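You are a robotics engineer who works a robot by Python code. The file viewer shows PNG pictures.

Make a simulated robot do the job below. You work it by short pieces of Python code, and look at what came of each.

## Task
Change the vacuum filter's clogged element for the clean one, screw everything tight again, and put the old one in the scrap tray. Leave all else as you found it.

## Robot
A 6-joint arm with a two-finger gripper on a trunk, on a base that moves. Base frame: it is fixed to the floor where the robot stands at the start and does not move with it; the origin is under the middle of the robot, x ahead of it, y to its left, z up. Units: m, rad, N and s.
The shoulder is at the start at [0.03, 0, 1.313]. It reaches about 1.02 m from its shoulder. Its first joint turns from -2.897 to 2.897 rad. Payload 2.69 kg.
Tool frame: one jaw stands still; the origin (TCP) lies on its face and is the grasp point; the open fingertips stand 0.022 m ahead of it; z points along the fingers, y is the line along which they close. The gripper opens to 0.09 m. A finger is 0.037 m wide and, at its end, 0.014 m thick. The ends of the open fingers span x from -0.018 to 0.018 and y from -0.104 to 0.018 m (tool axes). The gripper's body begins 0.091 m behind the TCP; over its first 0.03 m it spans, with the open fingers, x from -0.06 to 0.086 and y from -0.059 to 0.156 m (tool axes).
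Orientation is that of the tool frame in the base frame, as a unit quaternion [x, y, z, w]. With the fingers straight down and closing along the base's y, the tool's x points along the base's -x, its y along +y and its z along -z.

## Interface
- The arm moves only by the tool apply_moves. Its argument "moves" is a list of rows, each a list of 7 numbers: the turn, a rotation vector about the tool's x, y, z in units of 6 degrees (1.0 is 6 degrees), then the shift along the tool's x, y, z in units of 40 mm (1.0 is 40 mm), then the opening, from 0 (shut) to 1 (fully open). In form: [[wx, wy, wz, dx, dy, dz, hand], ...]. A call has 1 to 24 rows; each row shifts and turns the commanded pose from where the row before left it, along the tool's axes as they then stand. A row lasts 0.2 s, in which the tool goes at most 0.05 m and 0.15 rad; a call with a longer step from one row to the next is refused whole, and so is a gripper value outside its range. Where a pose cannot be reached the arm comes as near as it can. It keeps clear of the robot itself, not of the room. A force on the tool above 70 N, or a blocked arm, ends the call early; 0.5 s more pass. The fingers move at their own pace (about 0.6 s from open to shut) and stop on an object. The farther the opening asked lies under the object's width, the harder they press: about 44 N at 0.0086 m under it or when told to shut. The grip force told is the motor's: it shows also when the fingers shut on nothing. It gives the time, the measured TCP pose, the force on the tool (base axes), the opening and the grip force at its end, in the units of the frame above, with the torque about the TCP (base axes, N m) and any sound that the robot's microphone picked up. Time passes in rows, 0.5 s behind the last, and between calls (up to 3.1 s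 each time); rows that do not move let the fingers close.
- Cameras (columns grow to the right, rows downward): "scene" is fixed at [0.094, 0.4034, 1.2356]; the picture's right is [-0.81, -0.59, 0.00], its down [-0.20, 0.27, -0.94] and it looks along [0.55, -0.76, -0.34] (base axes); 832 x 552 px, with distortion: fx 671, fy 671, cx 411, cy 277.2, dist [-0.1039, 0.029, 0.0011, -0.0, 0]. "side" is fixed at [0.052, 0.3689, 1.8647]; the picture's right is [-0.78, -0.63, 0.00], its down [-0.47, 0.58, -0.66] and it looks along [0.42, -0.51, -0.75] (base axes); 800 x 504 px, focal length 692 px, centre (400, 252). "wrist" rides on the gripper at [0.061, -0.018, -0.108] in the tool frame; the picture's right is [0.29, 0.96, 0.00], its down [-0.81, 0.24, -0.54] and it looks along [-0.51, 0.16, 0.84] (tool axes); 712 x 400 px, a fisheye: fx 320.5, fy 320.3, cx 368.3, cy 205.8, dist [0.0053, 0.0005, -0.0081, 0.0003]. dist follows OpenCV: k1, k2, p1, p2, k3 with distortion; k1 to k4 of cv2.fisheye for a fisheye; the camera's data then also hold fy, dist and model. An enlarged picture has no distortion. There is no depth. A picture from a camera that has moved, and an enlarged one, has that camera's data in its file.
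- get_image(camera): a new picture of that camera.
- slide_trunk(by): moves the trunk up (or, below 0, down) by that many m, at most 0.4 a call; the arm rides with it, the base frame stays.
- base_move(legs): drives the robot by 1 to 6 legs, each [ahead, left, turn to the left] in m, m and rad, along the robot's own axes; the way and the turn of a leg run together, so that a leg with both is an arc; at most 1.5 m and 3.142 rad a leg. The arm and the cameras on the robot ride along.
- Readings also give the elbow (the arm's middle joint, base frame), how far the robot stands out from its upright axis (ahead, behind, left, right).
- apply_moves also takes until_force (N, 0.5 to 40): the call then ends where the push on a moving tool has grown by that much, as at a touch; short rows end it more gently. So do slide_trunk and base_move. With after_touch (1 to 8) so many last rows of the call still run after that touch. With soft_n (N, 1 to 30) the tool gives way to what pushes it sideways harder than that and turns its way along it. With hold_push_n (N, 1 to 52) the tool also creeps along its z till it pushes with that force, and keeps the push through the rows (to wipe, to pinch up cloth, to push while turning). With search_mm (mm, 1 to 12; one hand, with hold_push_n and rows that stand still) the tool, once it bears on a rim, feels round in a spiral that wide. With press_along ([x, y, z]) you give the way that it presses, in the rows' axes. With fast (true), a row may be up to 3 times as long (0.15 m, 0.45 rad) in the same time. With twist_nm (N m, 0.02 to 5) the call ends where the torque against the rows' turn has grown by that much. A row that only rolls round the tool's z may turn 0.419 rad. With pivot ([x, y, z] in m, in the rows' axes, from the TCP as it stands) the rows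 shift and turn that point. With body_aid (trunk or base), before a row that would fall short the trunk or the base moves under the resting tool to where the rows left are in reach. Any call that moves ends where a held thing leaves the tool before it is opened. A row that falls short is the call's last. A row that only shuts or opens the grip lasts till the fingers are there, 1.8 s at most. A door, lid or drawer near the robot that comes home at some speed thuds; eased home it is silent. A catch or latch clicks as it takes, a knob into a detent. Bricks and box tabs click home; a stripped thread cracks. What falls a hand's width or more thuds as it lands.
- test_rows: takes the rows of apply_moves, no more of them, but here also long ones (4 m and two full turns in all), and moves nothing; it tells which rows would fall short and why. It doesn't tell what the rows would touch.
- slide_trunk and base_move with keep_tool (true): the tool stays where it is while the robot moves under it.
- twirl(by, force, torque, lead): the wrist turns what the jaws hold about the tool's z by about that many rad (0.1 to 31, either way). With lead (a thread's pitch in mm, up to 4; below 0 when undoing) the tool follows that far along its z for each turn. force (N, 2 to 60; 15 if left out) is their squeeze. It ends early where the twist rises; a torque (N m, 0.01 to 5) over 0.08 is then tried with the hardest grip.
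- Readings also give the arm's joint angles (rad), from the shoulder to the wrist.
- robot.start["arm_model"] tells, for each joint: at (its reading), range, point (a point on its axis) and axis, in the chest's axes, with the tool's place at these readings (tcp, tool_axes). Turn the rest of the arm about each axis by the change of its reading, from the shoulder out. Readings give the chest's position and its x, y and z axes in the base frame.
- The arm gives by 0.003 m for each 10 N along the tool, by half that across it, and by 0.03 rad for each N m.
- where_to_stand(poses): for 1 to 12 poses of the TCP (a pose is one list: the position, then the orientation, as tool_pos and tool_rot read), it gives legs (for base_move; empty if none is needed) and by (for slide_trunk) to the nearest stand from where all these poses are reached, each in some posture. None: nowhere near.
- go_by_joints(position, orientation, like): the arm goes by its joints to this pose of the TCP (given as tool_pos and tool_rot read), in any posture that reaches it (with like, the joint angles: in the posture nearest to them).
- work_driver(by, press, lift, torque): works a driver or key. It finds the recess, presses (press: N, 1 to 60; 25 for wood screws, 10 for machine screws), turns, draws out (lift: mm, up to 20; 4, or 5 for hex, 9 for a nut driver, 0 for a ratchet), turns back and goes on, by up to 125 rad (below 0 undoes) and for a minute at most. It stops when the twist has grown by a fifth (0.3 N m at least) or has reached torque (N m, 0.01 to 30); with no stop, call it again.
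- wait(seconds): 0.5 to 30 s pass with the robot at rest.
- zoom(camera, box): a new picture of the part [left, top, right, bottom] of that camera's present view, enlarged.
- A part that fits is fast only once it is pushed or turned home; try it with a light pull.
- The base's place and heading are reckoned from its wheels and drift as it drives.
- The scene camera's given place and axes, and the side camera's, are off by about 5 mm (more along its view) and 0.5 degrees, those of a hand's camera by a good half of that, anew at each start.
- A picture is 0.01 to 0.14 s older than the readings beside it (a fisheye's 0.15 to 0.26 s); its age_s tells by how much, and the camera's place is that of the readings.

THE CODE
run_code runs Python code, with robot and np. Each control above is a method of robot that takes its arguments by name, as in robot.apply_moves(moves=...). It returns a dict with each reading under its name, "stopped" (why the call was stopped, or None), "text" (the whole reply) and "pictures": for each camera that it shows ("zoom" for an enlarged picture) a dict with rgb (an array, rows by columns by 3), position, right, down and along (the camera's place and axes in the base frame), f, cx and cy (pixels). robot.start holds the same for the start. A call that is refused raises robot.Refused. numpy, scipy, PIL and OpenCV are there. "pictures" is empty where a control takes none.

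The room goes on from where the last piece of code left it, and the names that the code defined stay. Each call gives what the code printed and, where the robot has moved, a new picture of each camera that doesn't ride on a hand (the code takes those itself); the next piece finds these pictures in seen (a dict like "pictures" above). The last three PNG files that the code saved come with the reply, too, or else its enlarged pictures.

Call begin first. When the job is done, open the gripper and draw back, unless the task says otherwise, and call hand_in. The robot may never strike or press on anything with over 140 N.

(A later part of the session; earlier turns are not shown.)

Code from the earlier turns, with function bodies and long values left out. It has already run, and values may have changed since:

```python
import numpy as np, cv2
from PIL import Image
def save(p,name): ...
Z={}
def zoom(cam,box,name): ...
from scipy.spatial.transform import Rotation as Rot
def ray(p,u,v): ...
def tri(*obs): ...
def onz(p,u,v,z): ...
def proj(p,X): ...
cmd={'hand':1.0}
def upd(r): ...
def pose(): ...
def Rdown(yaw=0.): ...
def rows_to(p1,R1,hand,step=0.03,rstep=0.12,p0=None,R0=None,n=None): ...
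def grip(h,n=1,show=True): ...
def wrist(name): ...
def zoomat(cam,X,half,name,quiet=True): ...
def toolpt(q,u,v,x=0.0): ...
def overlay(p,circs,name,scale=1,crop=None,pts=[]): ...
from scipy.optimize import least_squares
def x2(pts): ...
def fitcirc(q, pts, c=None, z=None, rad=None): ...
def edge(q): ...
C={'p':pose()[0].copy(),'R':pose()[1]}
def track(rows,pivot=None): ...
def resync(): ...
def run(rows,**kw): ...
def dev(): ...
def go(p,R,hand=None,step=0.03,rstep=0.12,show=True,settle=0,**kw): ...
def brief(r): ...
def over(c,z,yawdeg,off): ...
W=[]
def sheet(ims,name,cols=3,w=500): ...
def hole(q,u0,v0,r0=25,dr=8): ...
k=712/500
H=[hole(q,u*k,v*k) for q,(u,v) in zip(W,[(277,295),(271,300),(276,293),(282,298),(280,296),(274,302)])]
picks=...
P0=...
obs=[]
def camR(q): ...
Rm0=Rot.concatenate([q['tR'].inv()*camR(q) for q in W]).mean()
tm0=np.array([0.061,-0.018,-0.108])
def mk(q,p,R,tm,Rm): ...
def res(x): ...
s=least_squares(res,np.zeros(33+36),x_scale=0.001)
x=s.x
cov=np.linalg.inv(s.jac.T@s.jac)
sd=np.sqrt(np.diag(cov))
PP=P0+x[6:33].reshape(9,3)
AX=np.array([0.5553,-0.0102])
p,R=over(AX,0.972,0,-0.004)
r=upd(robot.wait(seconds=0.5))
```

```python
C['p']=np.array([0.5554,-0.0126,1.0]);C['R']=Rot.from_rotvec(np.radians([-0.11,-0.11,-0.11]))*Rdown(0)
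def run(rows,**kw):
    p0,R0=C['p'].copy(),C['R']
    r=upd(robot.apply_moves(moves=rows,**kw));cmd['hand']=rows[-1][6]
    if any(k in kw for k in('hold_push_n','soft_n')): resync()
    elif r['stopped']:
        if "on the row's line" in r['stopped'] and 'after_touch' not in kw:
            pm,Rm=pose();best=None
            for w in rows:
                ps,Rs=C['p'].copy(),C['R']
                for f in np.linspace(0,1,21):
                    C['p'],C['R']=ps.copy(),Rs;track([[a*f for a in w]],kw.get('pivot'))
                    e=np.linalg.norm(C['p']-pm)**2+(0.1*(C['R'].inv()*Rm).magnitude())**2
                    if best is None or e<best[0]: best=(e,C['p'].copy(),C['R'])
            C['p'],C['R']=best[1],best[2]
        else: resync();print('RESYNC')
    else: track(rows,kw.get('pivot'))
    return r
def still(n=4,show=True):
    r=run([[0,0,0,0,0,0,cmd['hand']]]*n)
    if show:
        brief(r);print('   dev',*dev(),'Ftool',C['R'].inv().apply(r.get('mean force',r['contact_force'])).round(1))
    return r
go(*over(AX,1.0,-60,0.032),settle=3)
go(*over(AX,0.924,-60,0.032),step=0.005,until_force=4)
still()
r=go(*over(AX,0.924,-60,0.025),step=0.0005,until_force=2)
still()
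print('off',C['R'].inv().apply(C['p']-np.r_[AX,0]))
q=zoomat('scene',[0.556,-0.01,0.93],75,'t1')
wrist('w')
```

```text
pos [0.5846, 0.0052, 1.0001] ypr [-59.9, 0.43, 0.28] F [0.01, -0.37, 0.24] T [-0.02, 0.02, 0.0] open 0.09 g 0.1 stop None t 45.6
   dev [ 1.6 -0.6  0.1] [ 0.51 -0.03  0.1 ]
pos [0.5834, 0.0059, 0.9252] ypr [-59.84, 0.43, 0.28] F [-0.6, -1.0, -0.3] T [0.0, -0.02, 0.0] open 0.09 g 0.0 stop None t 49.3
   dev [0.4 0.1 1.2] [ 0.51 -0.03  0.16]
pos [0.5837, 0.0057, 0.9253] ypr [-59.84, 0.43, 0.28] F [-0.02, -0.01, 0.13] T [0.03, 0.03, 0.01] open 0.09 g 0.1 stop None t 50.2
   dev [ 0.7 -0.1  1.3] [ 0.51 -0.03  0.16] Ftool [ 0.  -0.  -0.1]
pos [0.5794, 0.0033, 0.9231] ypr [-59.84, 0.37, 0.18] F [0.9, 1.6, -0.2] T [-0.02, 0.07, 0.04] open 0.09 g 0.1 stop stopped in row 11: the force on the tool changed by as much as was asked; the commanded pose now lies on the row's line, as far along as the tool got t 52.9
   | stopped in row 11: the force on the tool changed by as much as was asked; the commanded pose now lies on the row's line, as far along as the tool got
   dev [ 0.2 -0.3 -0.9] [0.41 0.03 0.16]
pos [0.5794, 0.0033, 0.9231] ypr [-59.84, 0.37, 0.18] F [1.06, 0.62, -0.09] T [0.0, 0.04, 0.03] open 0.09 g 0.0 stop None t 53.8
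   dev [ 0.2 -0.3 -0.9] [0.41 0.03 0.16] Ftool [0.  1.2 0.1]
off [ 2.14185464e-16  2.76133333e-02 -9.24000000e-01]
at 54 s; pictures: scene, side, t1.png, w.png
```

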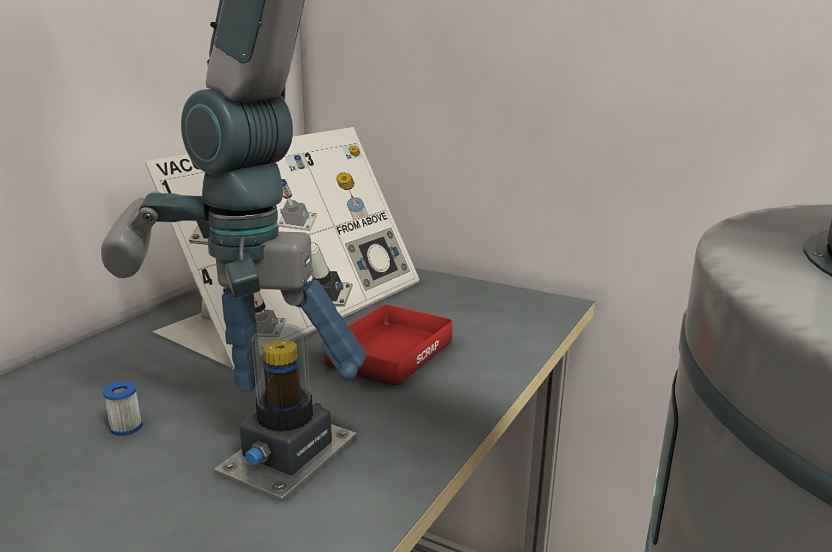

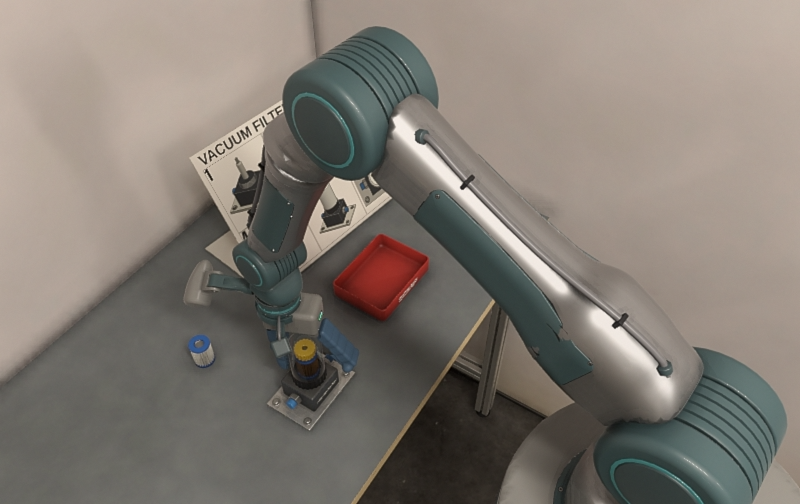

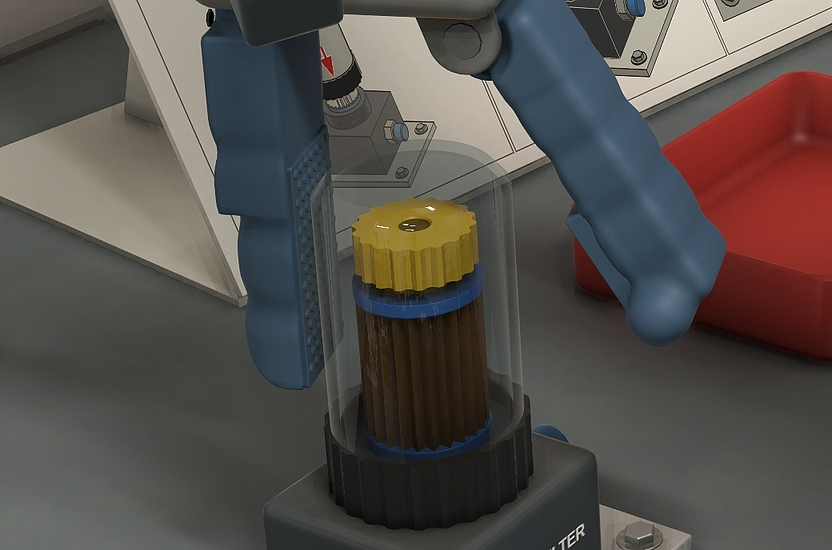

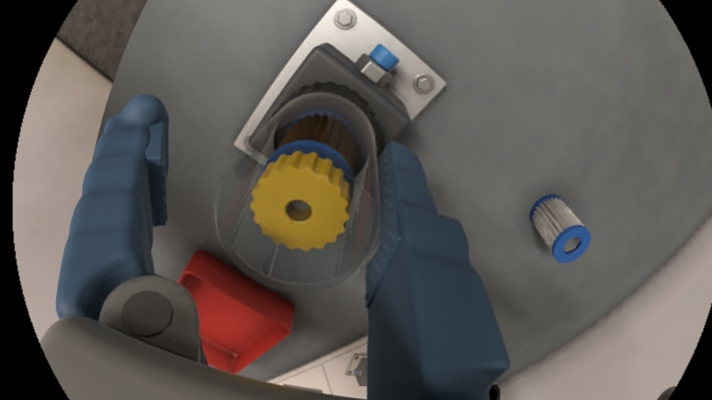

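```python
def cyaw():
    return np.degrees((C['R']*Rot.from_quat([0,1,0,0]).inv()).as_euler('ZYX')[0])
def arc_rows(dyaw,off,hand,stepdeg=10,dz=0.):
    # turn about the vertical line at tool y=-off ; dyaw>0 = counter-clockwise from above ; dz>0 = up
    n=max(1,int(np.ceil(abs(dyaw)/stepdeg)))
    return [[0,0,-dyaw/n/6,0,0,-dz/n/0.04,hand] for _ in range(n)]
def arc(dyaw,off,hand=None,stepdeg=10,dz=0.,show=False,**kw):
    if hand is None: hand=cmd['hand']
    rows=arc_rows(dyaw,off,hand,stepdeg,dz)
    for i in range(0,len(rows),24):
        r=run(rows[i:i+24],pivot=[0,-off,0],**kw)
        if r['stopped']: break
    if show: brief(r)
    return r
def offs(c=None):
    c=AX if c is None else c
    return (C['R'].inv().apply(C['p']-np.r_[c[0],c[1],C['p'][2]])[:2]*1000).round(2)
T={}
y0=-60
for y in [30,120,-150]:
    go(*over(AX,0.924,y0,0.034),show=False)
    arc(y-y0,0.034,stepdeg=12);y0=y
    go(*over(AX,0.924,y,0.030),show=False,settle=3)
    r=go(*over(AX,0.924,y,0.024),step=0.0003,until_force=2,show=False)
    r=still(5)
    p,R=pose()
    print(y,'off cmd',offs(),'meas',(C['R'].inv().apply(p-np.r_[AX,p[2]])[:2]*1000).round(2))
```

```text
Traceback (most recent call last):
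  File "code17", line 23, in <module>
    arc(y-y0,0.034,stepdeg=12);y0=y
    ~~~^^^^^^^^^^^^^^^^^^^^^^^
  File "code17", line 12, in arc
    r=run(rows[i:i+24],pivot=[0,-off,0],**kw)
  File "code16", line 5, in run
    r=upd(robot.apply_moves(moves=rows,**kw));cmd['hand']=rows[-1][6]
          ~~~~~~~~~~~~~~~~~^^^^^^^^^^^^^^^^^
Refused: row 1 steps farther than a row can; nothing moved
at 54 s; pictures: scene, side
```

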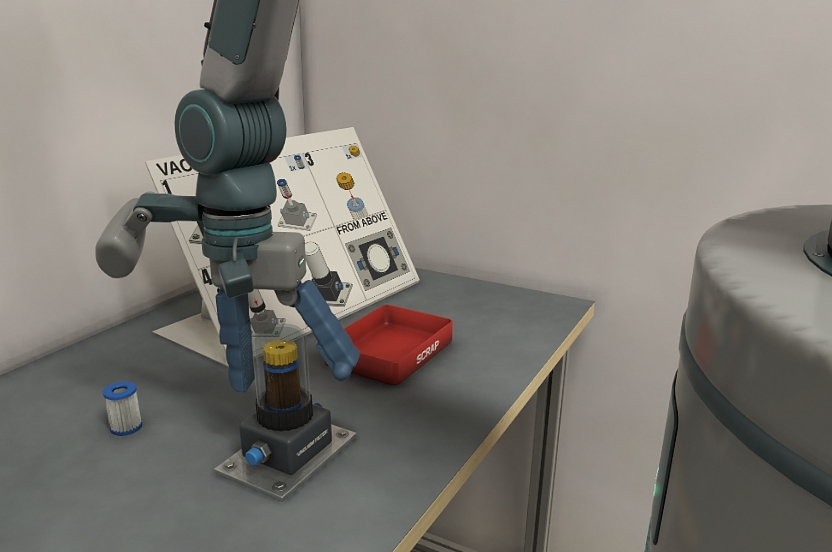

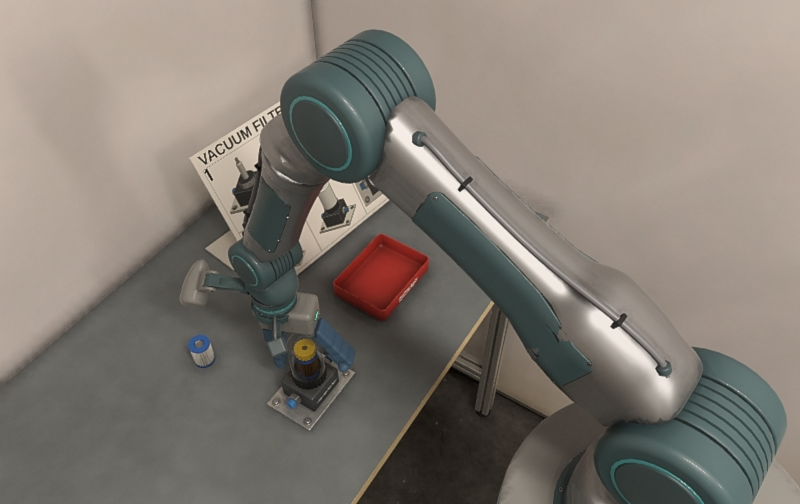

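```python
def arc(dyaw,off,hand=None,stepdeg=8,dz=0.,show=False,**kw):
    if hand is None: hand=cmd['hand']
    rows=arc_rows(dyaw,off,hand,stepdeg,dz)
    for i in range(0,len(rows),24):
        r=run(rows[i:i+24],pivot=[0,-off,0],**kw)
        if r['stopped']: break
    if show: brief(r)
    return r
y0=-60
for y in [30,120,-150]:
    go(*over(AX,0.924,y0,0.034),show=False)
    r=arc(y-y0,0.034);y0=y
    assert not r['stopped'],r['text']
    go(*over(AX,0.924,y,0.030),show=False,settle=3)
    r=go(*over(AX,0.924,y,0.024),step=0.0003,until_force=2,show=False)
    r=still(5)
    p,R=pose()
    print(y,'off cmd',offs(),'meas',(C['R'].inv().apply(p-np.r_[AX,p[2]])[:2]*1000).round(2))
```

```text
pos [0.5419, 0.0134, 0.9258] ypr [30.02, 0.11, 0.03] F [-1.11, 2.09, 0.6] T [0.03, 0.06, -0.01] open 0.09 g 0.2 stop None t 62.8
   dev [0.2 0.  1.8] [-0.03  0.11  0.02] Ftool [-0.1  2.4 -0.6]
30 off cmd [ 0.   27.23] meas [-0.2  27.14]
pos [0.5309, -0.0225, 0.9251] ypr [120.0, -0.27, -0.24] F [-0.59, -0.36, 0.29] T [-0.03, 0.0, -0.02] open 0.09 g 0.1 stop None t 72.2
   dev [-1.3  1.   1.1] [ 0.36 -0.07 -0.  ] Ftool [ 0.   0.7 -0.3]
120 off cmd [ 0.   26.64] meas [-1.55 27.28]
pos [0.5693, -0.0337, 0.9253] ypr [-149.73, -0.11, -0.03] F [0.75, -0.93, 0.23] T [-0.04, 0.03, 0.0] open 0.09 g 0.0 stop None t 84.8
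   dev [0.3 0.2 1.3] [-0.03  0.11  0.27] Ftool [ 0.2  1.2 -0.2]
-150 off cmd [ 0.   27.35] meas [ 0.37 27.35]
at 85 s; pictures: scene, side
```

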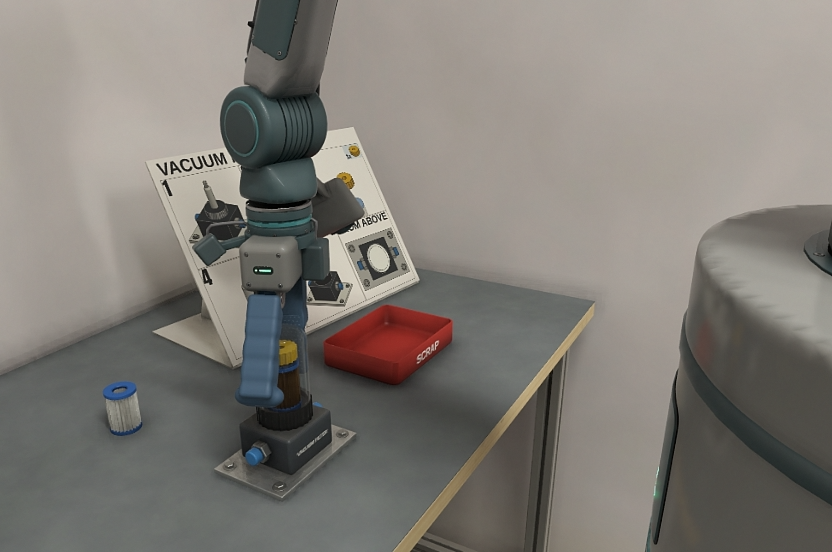

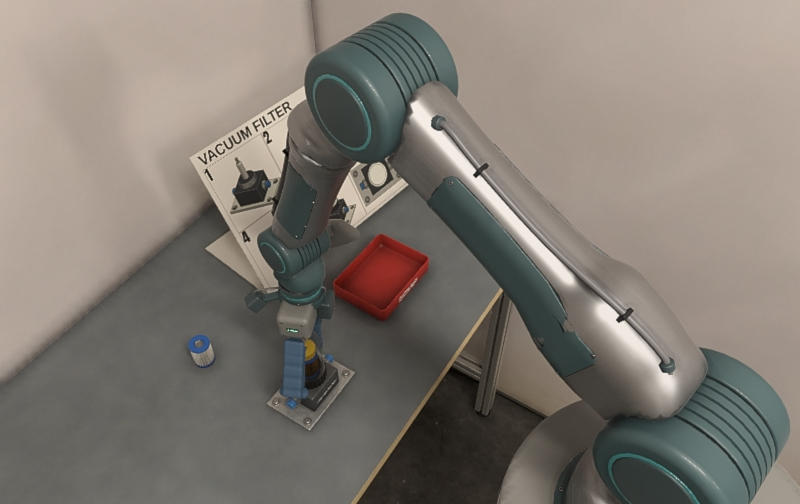

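```python
C['p']=C['p']+np.array([0,0,0.001])
AX=AX+0.0002*np.array([0.866,0.5])
go(*over(AX,0.924,-150,0.0272),show=False)
for h in [0.75,0.66,0.62,0.58,0.5]:
    r=run([[0,0,0,0,0,0,h]]);still(4)
wrist('w')
q=zoomat('scene',[0.556,-0.01,0.92],75,'t1')
```

```text
pos [0.5694, -0.0334, 0.9235] ypr [-149.73, -0.19, -0.17] F [-0.32, -1.33, 0.22] T [-0.02, 0.02, 0.0] open 0.068 g 0.1 stop None t 86.8
   dev [ 0.3  0.3 -0.5] [0.05 0.25 0.27] Ftool [-0.9  1.  -0.2]
pos [0.569, -0.0334, 0.924] ypr [-149.73, 0.39, -0.13] F [0.17, -0.04, -0.11] T [-0.04, -0.04, -0.01] open 0.0603 g 6.1 stop None t 88.3
   dev [-0.1  0.3  0. ] [ 0.31 -0.27  0.27] Ftool [0.1 0.1 0.1]
pos [0.5688, -0.0332, 0.924] ypr [-149.73, 0.39, -0.13] F [0.87, 0.9, 0.86] T [-0.02, -0.04, 0.01] open 0.0592 g 18.1 stop None t 89.8
   dev [-0.3  0.5  0. ] [ 0.31 -0.27  0.27] Ftool [ 1.2 -0.3 -0.9]
pos [0.5689, -0.0332, 0.9252] ypr [-149.87, 0.39, -0.13] F [-0.6, 2.56, 1.43] T [-0.01, -0.04, 0.01] open 0.0589 g 32.9 stop None t 91.3
   dev [-0.2  0.5  1.2] [ 0.31 -0.27  0.13] Ftool [ 0.8 -2.5 -1.4]
pos [0.5688, -0.0332, 0.9253] ypr [-149.87, 0.36, -0.02] F [-0.32, 2.5, 1.41] T [-0.01, -0.1, 0.0] open 0.0589 g 43.2 stop None t 92.8
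   dev [-0.3  0.5  1.3] [ 0.2  -0.3   0.13] Ftool [ 1.  -2.3 -1.4]
at 93 s; pictures: scene, side, w.png, t1.png
```

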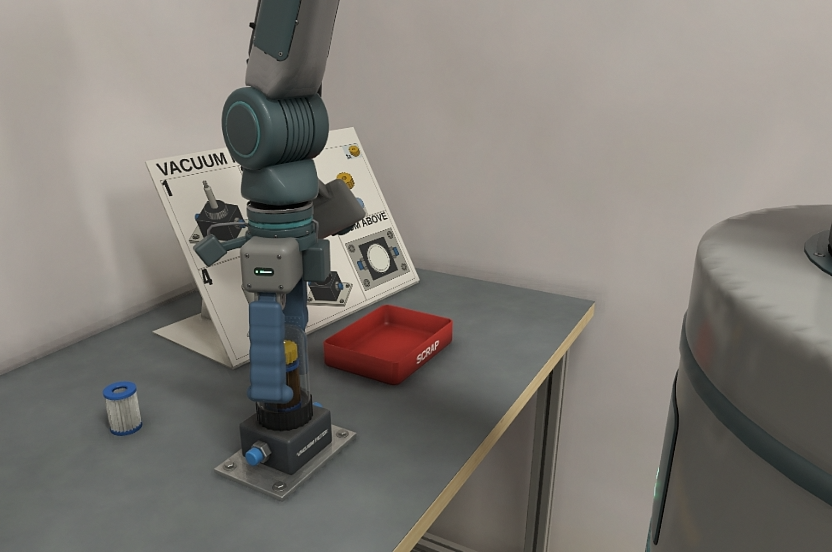

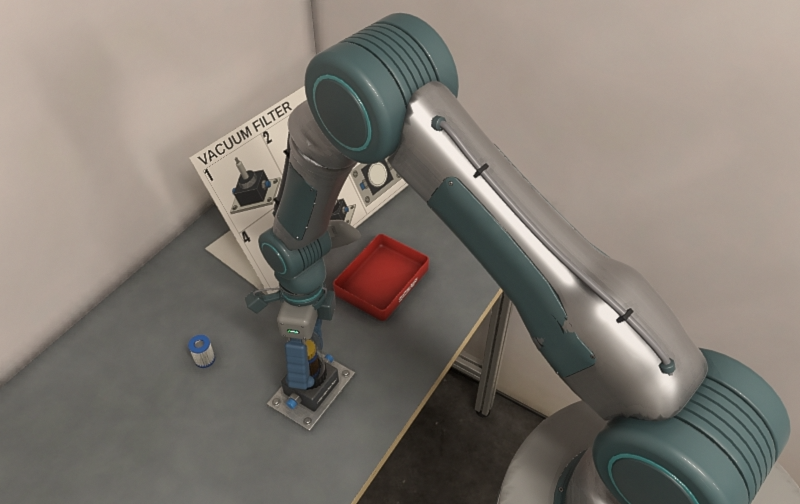

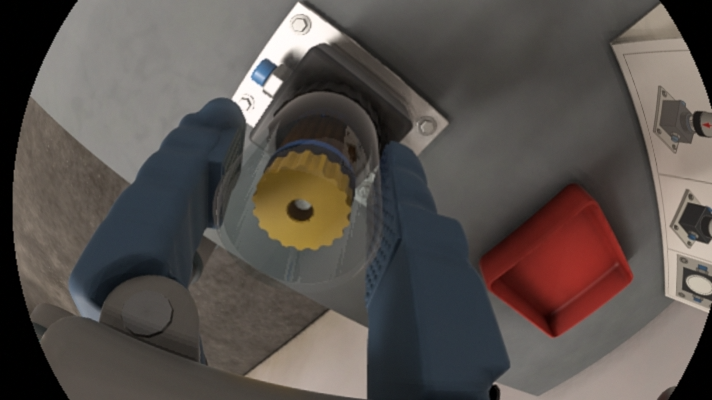

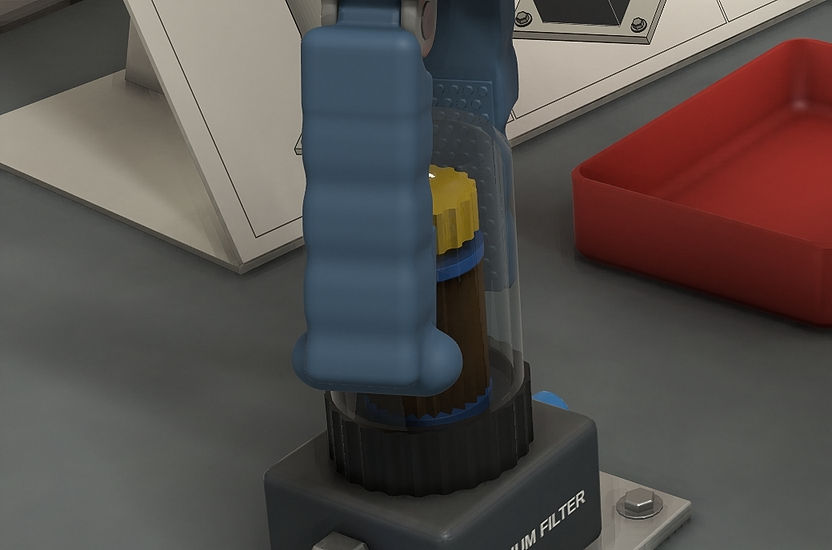

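```python
def st(r,off,tag=''):
    F=np.array(r.get('mean force') or r['contact_force']);Tq=np.array(r['ft_torque'])
    p,R=pose();d=R.apply([0,off,0]);Ta=Tq+np.cross(d,F)
    my=np.degrees((R*Rot.from_quat([0,1,0,0]).inv()).as_euler('ZYX')[0])
    extra=[l for l in r['text'].split('\n') if not l.startswith(('clock','tool_pos','tool_rot','contact_force','ft_torque','opening','grasp_force','joint angles','elbow','trunk travel','robot x','stands out','chest ','at ','mean force','joints allow'))]
    print(tag,'yaw c/m %.1f %.1f'%(cyaw(),my),'z c/m %.4f %.4f'%(C['p'][2],p[2]),'F',F.round(1).tolist(),'Ft',R.inv().apply(F)[:2].round(1).tolist(),'Tax',Ta.round(2).tolist(),'op',r['opening'],'g',r['grasp_force'],*extra)
    return F,Ta
OFFB=0.027
for i in range(12):
    r=run(arc_rows(1.5,OFFB,0.45)+[[0,0,0,0,0,0,0.45]]*2,pivot=[0,-OFFB,0])
    F,Ta=st(r,OFFB)
    if abs(Ta[2])>2.5 or r['stopped']: break
```

```text
yaw c/m -148.5 -149.0 z c/m 0.9240 0.9253 F [-1.8, 1.8, 1.8] Ft [-0.6, -2.5] Tax [-0.07, -0.06, -0.36] op 0.0589 g 43.0
 yaw c/m -147.0 -147.5 z c/m 0.9240 0.9241 F [-1.8, 1.8, 1.4] Ft [-0.6, -2.5] Tax [-0.06, -0.02, -0.31] op 0.0589 g 42.6
 yaw c/m -145.5 -146.2 z c/m 0.9240 0.9241 F [-1.8, 1.4, 1.4] Ft [-0.7, -2.2] Tax [-0.06, -0.08, -0.34] op 0.0589 g 42.9
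 yaw c/m -144.0 -144.4 z c/m 0.9240 0.9255 F [-2.2, 1.3, 1.4] Ft [-1.0, -2.3] Tax [-0.03, -0.06, -0.33] op 0.0589 g 43.4
 yaw c/m -142.5 -142.7 z c/m 0.9240 0.9252 F [-2.2, 2.0, 1.3] Ft [-0.5, -2.9] Tax [-0.04, -0.07, -0.28] op 0.0589 g 42.5
 yaw c/m -141.0 -141.3 z c/m 0.9240 0.9253 F [-2.3, 2.2, 1.7] Ft [-0.5, -3.1] Tax [-0.03, -0.07, -0.28] op 0.0589 g 43.0
 yaw c/m -139.5 -139.9 z c/m 0.9240 0.9255 F [-2.3, 2.0, 1.7] Ft [-0.5, -3.0] Tax [-0.04, -0.11, -0.27] op 0.0589 g 42.7
 yaw c/m -138.0 -138.2 z c/m 0.9240 0.9233 F [-1.9, 1.7, 2.0] Ft [-0.2, -2.5] Tax [-0.03, -0.09, -0.28] op 0.0589 g 42.7
 yaw c/m -136.5 -136.7 z c/m 0.9240 0.9233 F [-2.6, 1.6, 1.3] Ft [-0.8, -2.9] Tax [-0.02, -0.06, -0.28] op 0.0589 g 42.3
 yaw c/m -135.0 -135.1 z c/m 0.9240 0.9244 F [-2.1, 1.6, 1.4] Ft [-0.4, -2.6] Tax [-0.07, -0.05, -0.26] op 0.0589 g 42.8
 yaw c/m -133.5 -133.7 z c/m 0.9240 0.9244 F [-2.4, 1.6, 1.7] Ft [-0.5, -2.8] Tax [-0.0, -0.1, -0.21] op 0.0589 g 42.7
 yaw c/m -132.0 -132.2 z c/m 0.9240 0.9243 F [-2.3, 1.8, 1.4] Ft [-0.2, -2.9] Tax [-0.11, -0.09, -0.18] op 0.0589 g 42.6
at 101 s; pictures: scene, side
```

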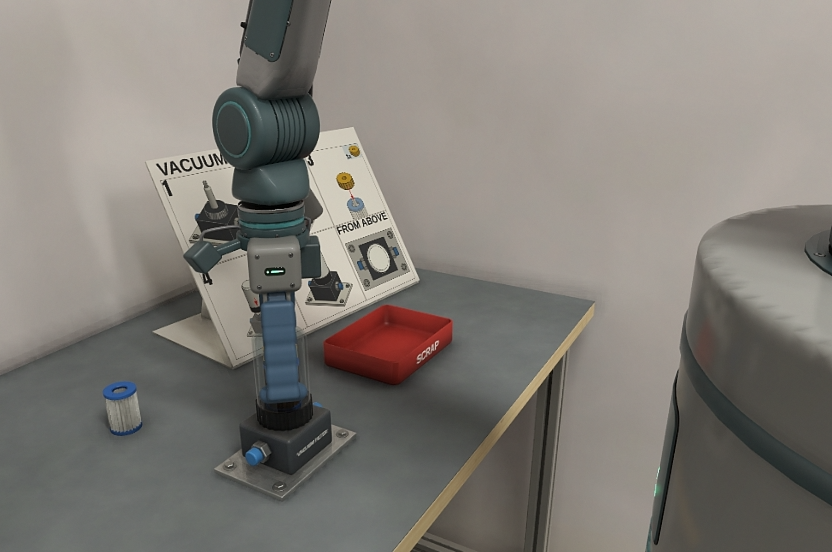

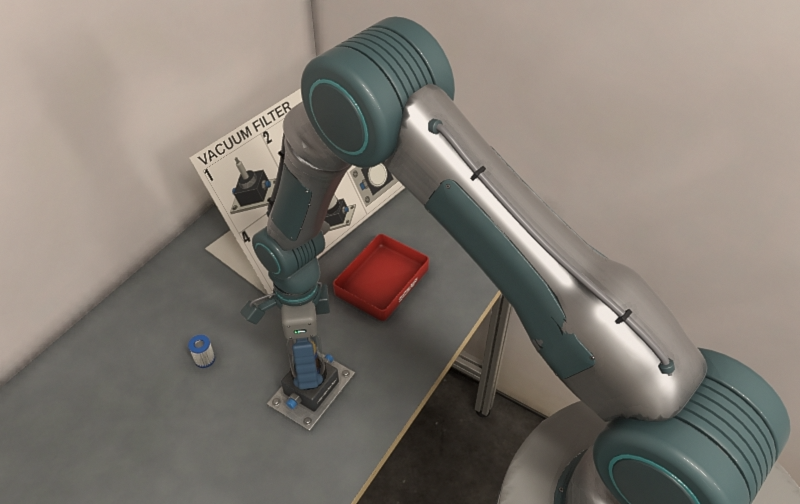

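```python
bowl_turn=18
for i in range(14):
    r=run(arc_rows(20,OFFB,0.45,stepdeg=5,dz=0.002*20/360)+[[0,0,0,0,0,0,0.45]]*4,pivot=[0,-OFFB,0])
    bowl_turn+=20
    F,Ta=st(r,OFFB)
    if abs(Ta[2])>1.5 or r['stopped'] or np.linalg.norm(F)>15: break
q=zoomat('scene',[0.556,-0.01,0.92],75,'t1')
```

```text
yaw c/m -112.0 -111.8 z c/m 0.9241 0.9249 F [-4.2, 0.6, 1.2] Ft [-1.0, -4.1] Tax [0.01, -0.09, 0.01] op 0.0589 g 42.2
 yaw c/m -92.0 -91.6 z c/m 0.9242 0.9249 F [-3.2, -0.4, 1.6] Ft [-0.4, -3.2] Tax [0.01, -0.1, -0.02] op 0.0589 g 43.3
 yaw c/m -72.0 -72.0 z c/m 0.9243 0.9262 F [-2.4, 0.4, 1.2] Ft [1.2, -2.2] Tax [0.04, -0.06, 0.05] op 0.0585 g 42.5
 yaw c/m -52.0 -51.6 z c/m 0.9244 0.9244 F [0.2, -2.0, 3.7] Ft [-1.7, -1.1] Tax [0.09, -0.08, -0.08] op 0.0585 g 42.9
 yaw c/m -32.0 -31.7 z c/m 0.9246 0.9252 F [-2.0, -2.5, 3.2] Ft [0.4, -3.1] Tax [0.08, -0.04, -0.01] op 0.0585 g 43.1
 yaw c/m -12.0 -12.2 z c/m 0.9247 0.9252 F [-1.4, -0.5, 2.8] Ft [1.3, -0.8] Tax [0.09, -0.01, 0.01] op 0.0585 g 42.3
 yaw c/m 8.0 8.1 z c/m 0.9248 0.9257 F [-1.5, -1.2, 3.8] Ft [1.7, -1.0] Tax [0.12, 0.04, 0.02] op 0.0585 g 42.7
 yaw c/m 28.0 28.4 z c/m 0.9249 0.9252 F [1.1, -0.1, 3.5] Ft [-0.9, -0.6] Tax [-0.11, 0.21, 0.01] op 0.0585 g 42.0
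 yaw c/m 48.0 48.4 z c/m 0.9250 0.9249 F [1.7, -1.1, 2.9] Ft [-0.3, -2.0] Tax [-0.14, 0.36, 0.0] op 0.0585 g 42.7
 yaw c/m 68.0 68.1 z c/m 0.9251 0.9262 F [0.6, -0.6, 5.6] Ft [0.4, -0.7] Tax [-0.12, 0.4, 0.06] op 0.0585 g 42.3
 yaw c/m 88.0 88.5 z c/m 0.9252 0.9272 F [1.3, 0.1, 6.6] Ft [-0.2, -1.2] Tax [-0.1, -1.32, -0.11] op 0.0585 g 43.0
 yaw c/m 108.0 108.4 z c/m 0.9253 0.9257 F [1.0, 1.1, 4.5] Ft [-0.7, -1.3] Tax [-0.07, -0.02, -0.02] op 0.0585 g 41.7
 yaw c/m 128.0 128.6 z c/m 0.9254 0.9250 F [-0.3, 1.9, 7.2] Ft [-1.7, -1.0] Tax [-0.35, 0.31, -0.05] op 0.0585 g 41.9
 yaw c/m 148.0 148.6 z c/m 0.9256 0.9271 F [-0.4, 2.7, 7.4] Ft [-1.8, -2.1] Tax [-0.35, 0.31, -0.02] op 0.0585 g 42.0
at 125 s; pictures: scene, side, t1.png
```

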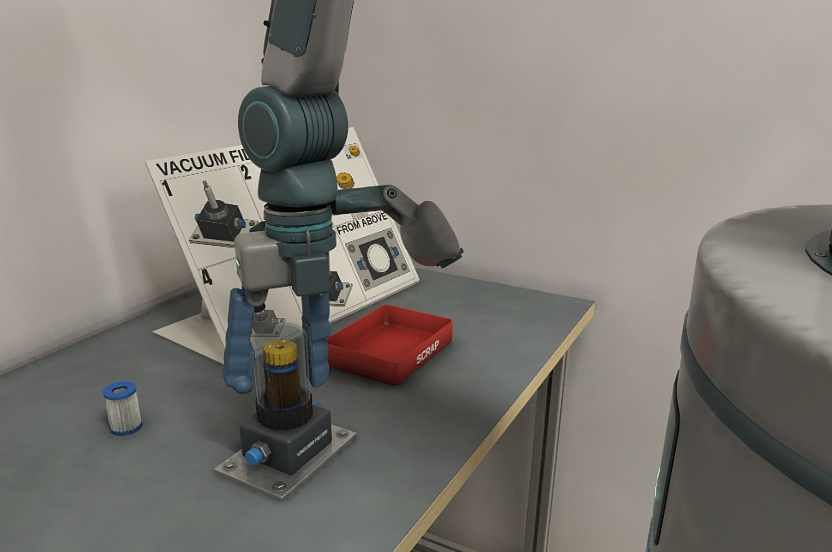

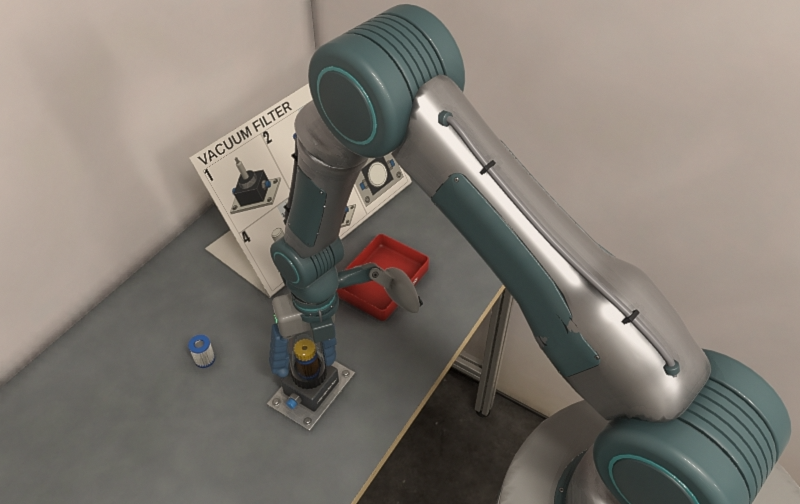

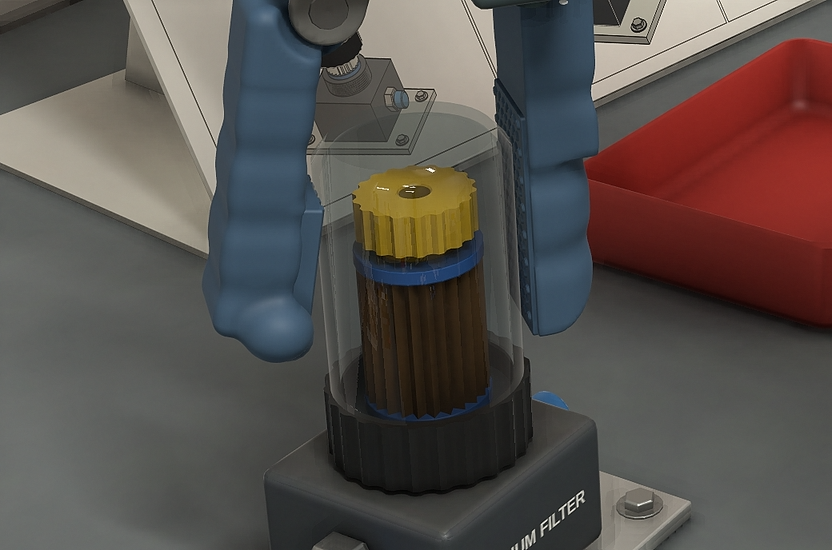

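```python
q=zoomat('scene',[0.556,-0.01,0.915],58,'f2')
a=Z['f1']['rgb'][:,240:600];b=q['rgb'][:,240:600]
def gam(a,g=0.6): return (255*(a/255.)**g).astype(np.uint8)
Image.fromarray(gam(np.hstack([a,b]))).resize((1440,1100),Image.BICUBIC).save('cmp.png')
for i in range(3): st(still(4,show=False),OFFB)
wrist('w')
```

```text
yaw c/m 148.0 148.6 z c/m 0.9256 0.9271 F [-0.1, 2.9, 7.2] Ft [-1.7, -2.4] Tax [-0.39, 0.36, -0.04] op 0.0585 g 41.5
 yaw c/m 148.0 148.6 z c/m 0.9256 0.9271 F [-0.4, 2.6, 7.1] Ft [-1.7, -2.0] Tax [-0.38, 0.3, 0.04] op 0.0585 g 41.9
 yaw c/m 148.0 148.4 z c/m 0.9256 0.9271 F [-0.2, 2.6, 7.2] Ft [-1.6, -2.1] Tax [-0.36, 0.28, -0.0] op 0.0585 g 41.8
at 128 s; pictures: scene, side, f2.png, cmp.png, w.png
```

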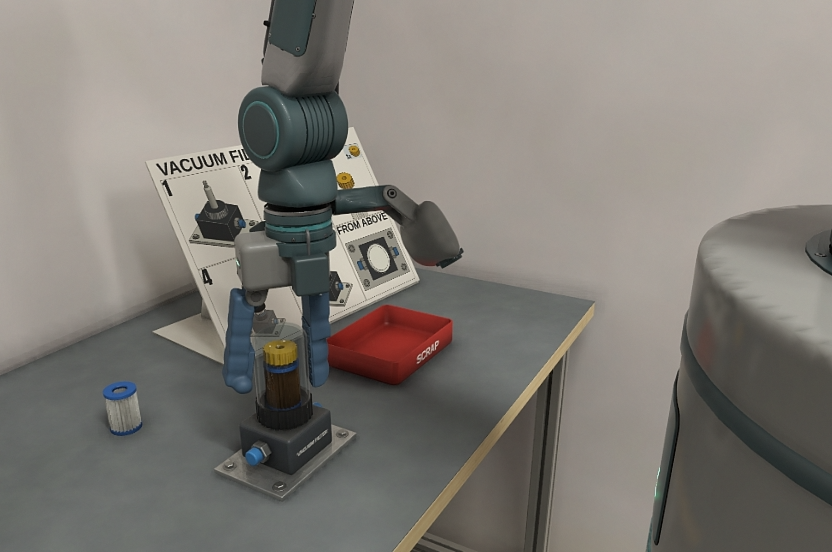

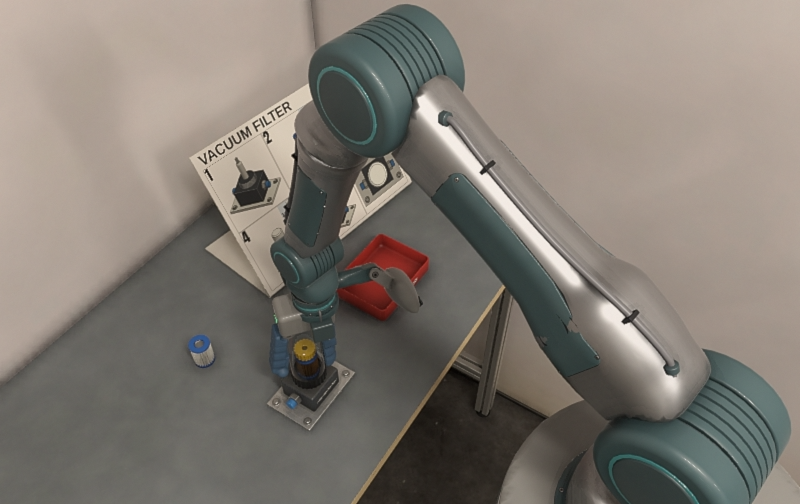

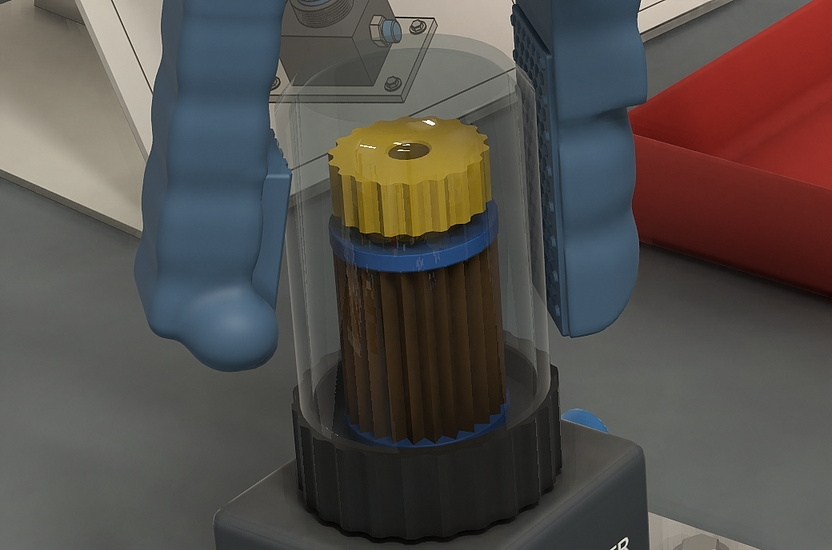

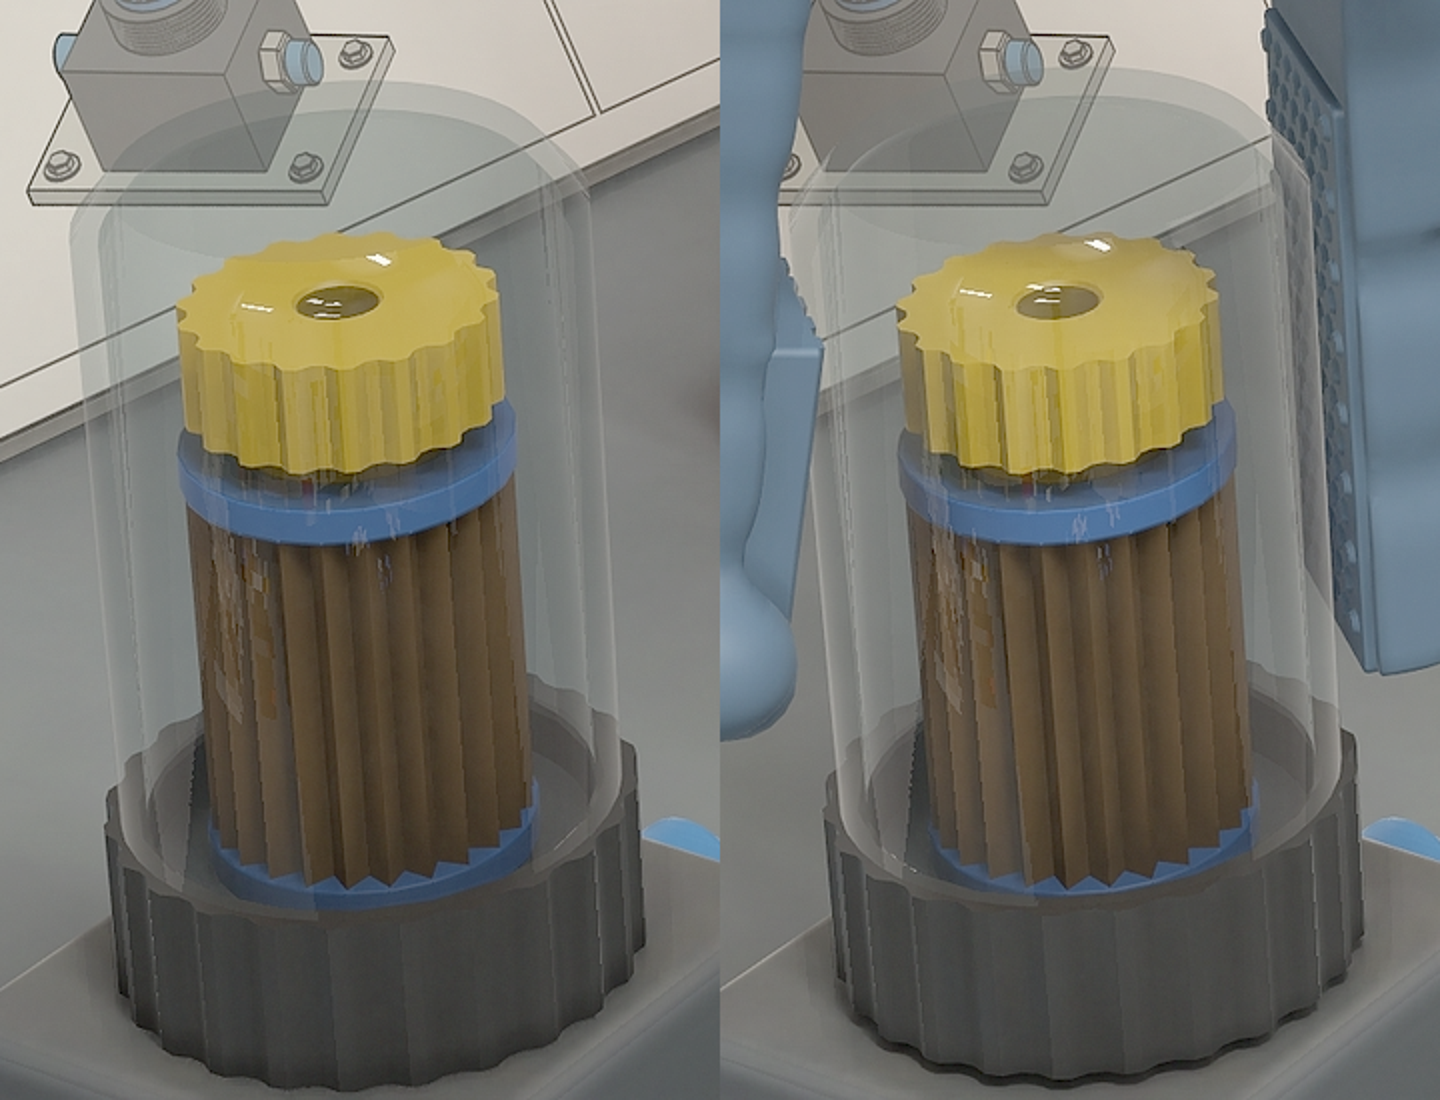

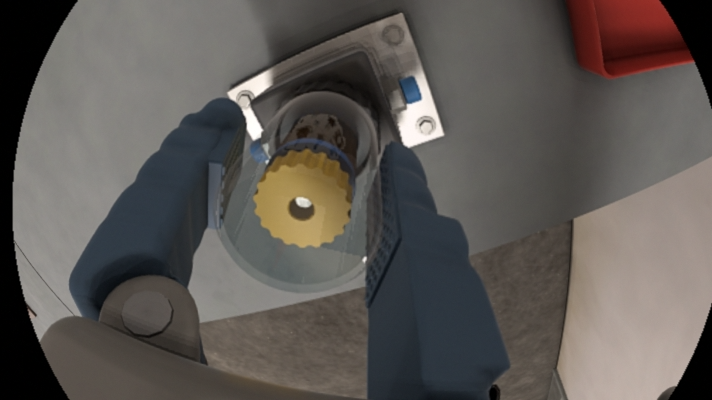

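```python
def lift(dz,n=1,**kw):
    return run([[0,0,0,0,0,-dz/n/0.04,cmd['hand']]]*n,**kw)
def regrip(z,y_to,off,hopen,hclose,clear=0.004):
    y=cyaw()
    run([[0,0,0,0,0,0,hopen]]);still(2,show=False)
    go(*over(AX,z,y,off+clear),show=False,step=0.002)
    r=arc(y_to-y,off+clear)
    assert not r['stopped'],r['text']
    go(*over(AX,z,y_to,off+clear),show=False,settle=1)
    go(*over(AX,z,y_to,off),show=False,step=0.002,settle=2)
    for h in hclose: run([[0,0,0,0,0,0,h]])
    return st(still(4,show=False),off,'grip')
def stroke(tot,off,pitch,chunk=60,stepdeg=6,Fmax=15,Tmax=0.5):
    done=0
    while abs(done)<abs(tot)-1e-6:
        d=np.sign(tot)*min(chunk,abs(tot-done))
        r=run(arc_rows(d,off,cmd['hand'],stepdeg=stepdeg,dz=pitch*d/360)+[[0,0,0,0,0,0,cmd['hand']]]*3,pivot=[0,-off,0]);done+=d
        F,Ta=st(r,off)
        if r['stopped'] or np.linalg.norm(F)>Fmax or abs(Ta[2])>Tmax: print('halt');break
    return done
def pull(off,d=0.002):
    lift(d,4);F,_=st(still(4,show=False),off,'pull');return F
regrip(0.9256,-150,0.0272,0.85,[0.68,0.61])
bowl_turn+=stroke(300,0.0272,0.002)
F=pull(0.0272);print(bowl_turn)
lift(-0.002,4)
q=zoomat('scene',[0.556,-0.01,0.915],58,'f3')
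```

```text
grip yaw c/m -150.0 -149.5 z c/m 0.9256 0.9238 F [-2.7, -0.7, 1.0] Ft [-2.7, -0.8] Tax [0.01, -0.06, -0.03] op 0.0597 g 22.1
 yaw c/m -90.0 -89.4 z c/m 0.9259 0.9248 F [-0.8, -2.7, 0.7] Ft [-2.7, -0.9] Tax [0.01, -0.04, -0.03] op 0.059 g 21.6
 yaw c/m -30.0 -29.7 z c/m 0.9263 0.9237 F [2.1, -1.4, 0.3] Ft [-2.5, -0.2] Tax [0.01, 0.01, 0.02] op 0.059 g 21.3
 yaw c/m 30.0 30.5 z c/m 0.9266 0.9245 F [3.6, -1.4, 3.4] Ft [-2.4, -3.1] Tax [0.02, 0.09, -0.04] op 0.059 g 21.4
 yaw c/m 90.0 90.4 z c/m 0.9269 0.9259 F [1.9, 0.3, 2.9] Ft [-0.3, -1.9] Tax [-0.0, 0.1, -0.02] op 0.059 g 21.4
 yaw c/m 150.0 150.6 z c/m 0.9273 0.9265 F [-0.5, 1.3, 4.0] Ft [-1.1, -0.9] Tax [-0.08, -0.02, -0.01] op 0.059 g 21.3
pull yaw c/m 150.0 150.6 z c/m 0.9293 0.9265 F [-0.0, 2.6, -2.0] Ft [-1.3, -2.2] Tax [0.06, -0.1, 0.04] op 0.059 g 21.9
598
at 159 s; pictures: scene, side, f3.png
```

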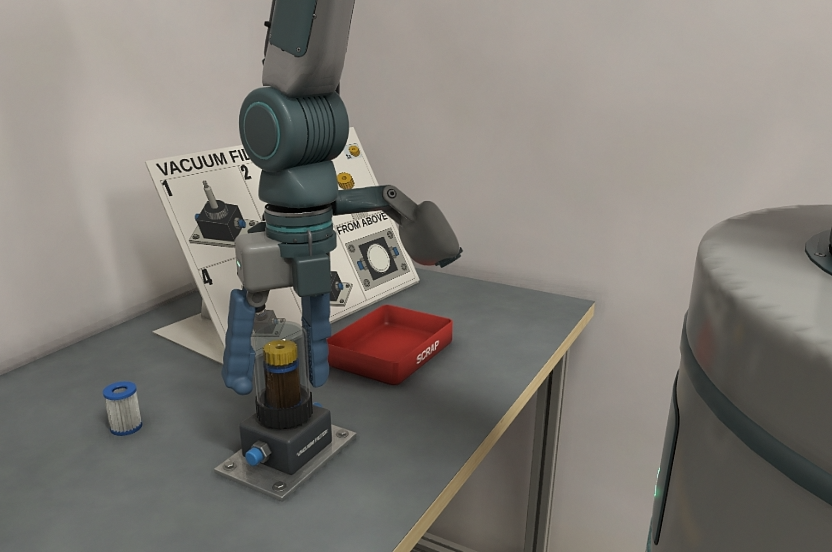

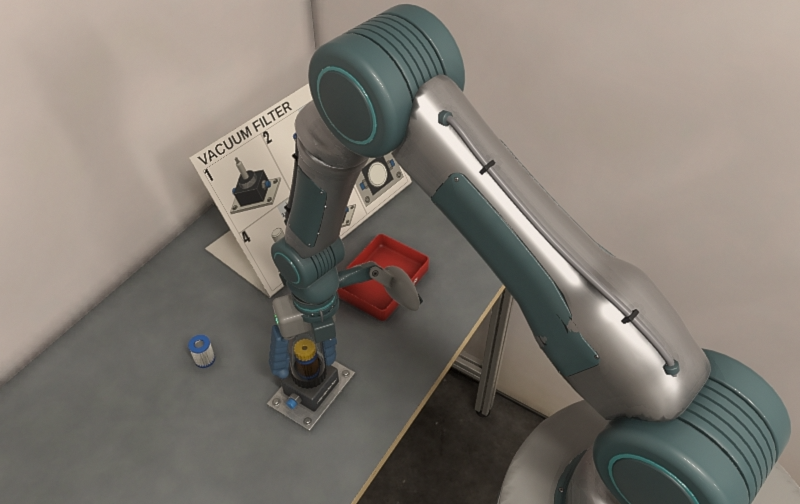

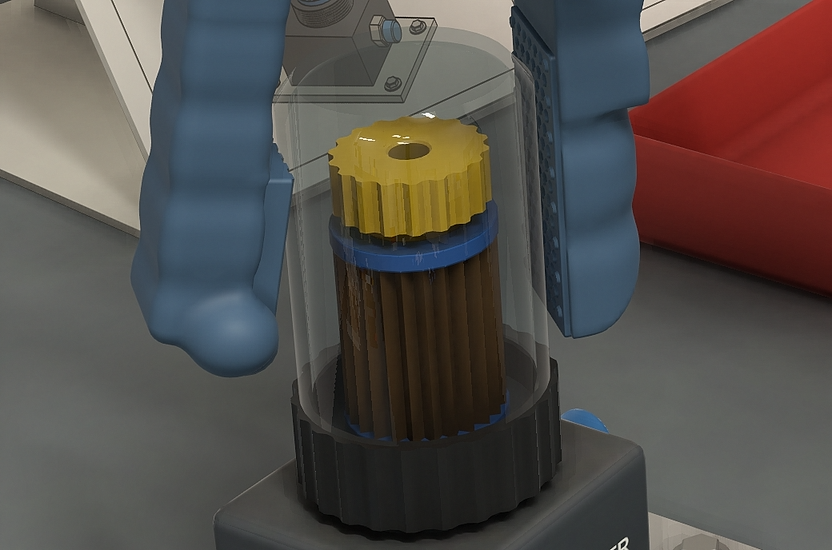

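```python
regrip(0.928,-150,0.0272,0.85,[0.68,0.61])
bowl_turn+=stroke(300,0.0272,0.0025)
F=pull(0.0272,0.003);print(bowl_turn)
q=zoomat('scene',[0.556,-0.01,0.915],58,'f3')
```

```text
grip yaw c/m -150.0 -149.4 z c/m 0.9280 0.9253 F [-2.4, -0.2, 0.8] Ft [-2.2, -1.0] Tax [-0.02, -0.0, -0.04] op 0.0597 g 21.5
 yaw c/m -90.0 -89.0 z c/m 0.9284 0.9247 F [-1.1, -2.8, 1.2] Ft [-2.8, -1.1] Tax [0.01, -0.04, -0.03] op 0.0594 g 22.2
 yaw c/m -30.0 -29.4 z c/m 0.9288 0.9258 F [0.6, -1.8, 3.2] Ft [-1.4, -1.3] Tax [0.06, -0.06, 0.0] op 0.0594 g 22.4
 yaw c/m 30.0 30.6 z c/m 0.9293 0.9263 F [2.0, -2.4, 3.4] Ft [-0.5, -3.1] Tax [-0.12, 0.09, 0.03] op 0.0594 g 21.9
 yaw c/m 90.0 90.5 z c/m 0.9297 0.9258 F [1.7, -1.2, 3.5] Ft [1.2, -1.7] Tax [-0.0, 0.09, -0.04] op 0.0594 g 21.6
 yaw c/m 150.0 150.8 z c/m 0.9301 0.9269 F [0.9, 0.8, 3.2] Ft [0.4, -1.2] Tax [-0.1, 0.06, -0.04] op 0.0594 g 21.5
pull yaw c/m 150.0 150.7 z c/m 0.9331 0.9270 F [1.7, 0.1, -2.3] Ft [1.4, -1.0] Tax [0.03, -0.03, 0.04] op 0.0594 g 21.7
898
at 190 s; pictures: scene, side, f3.png
```

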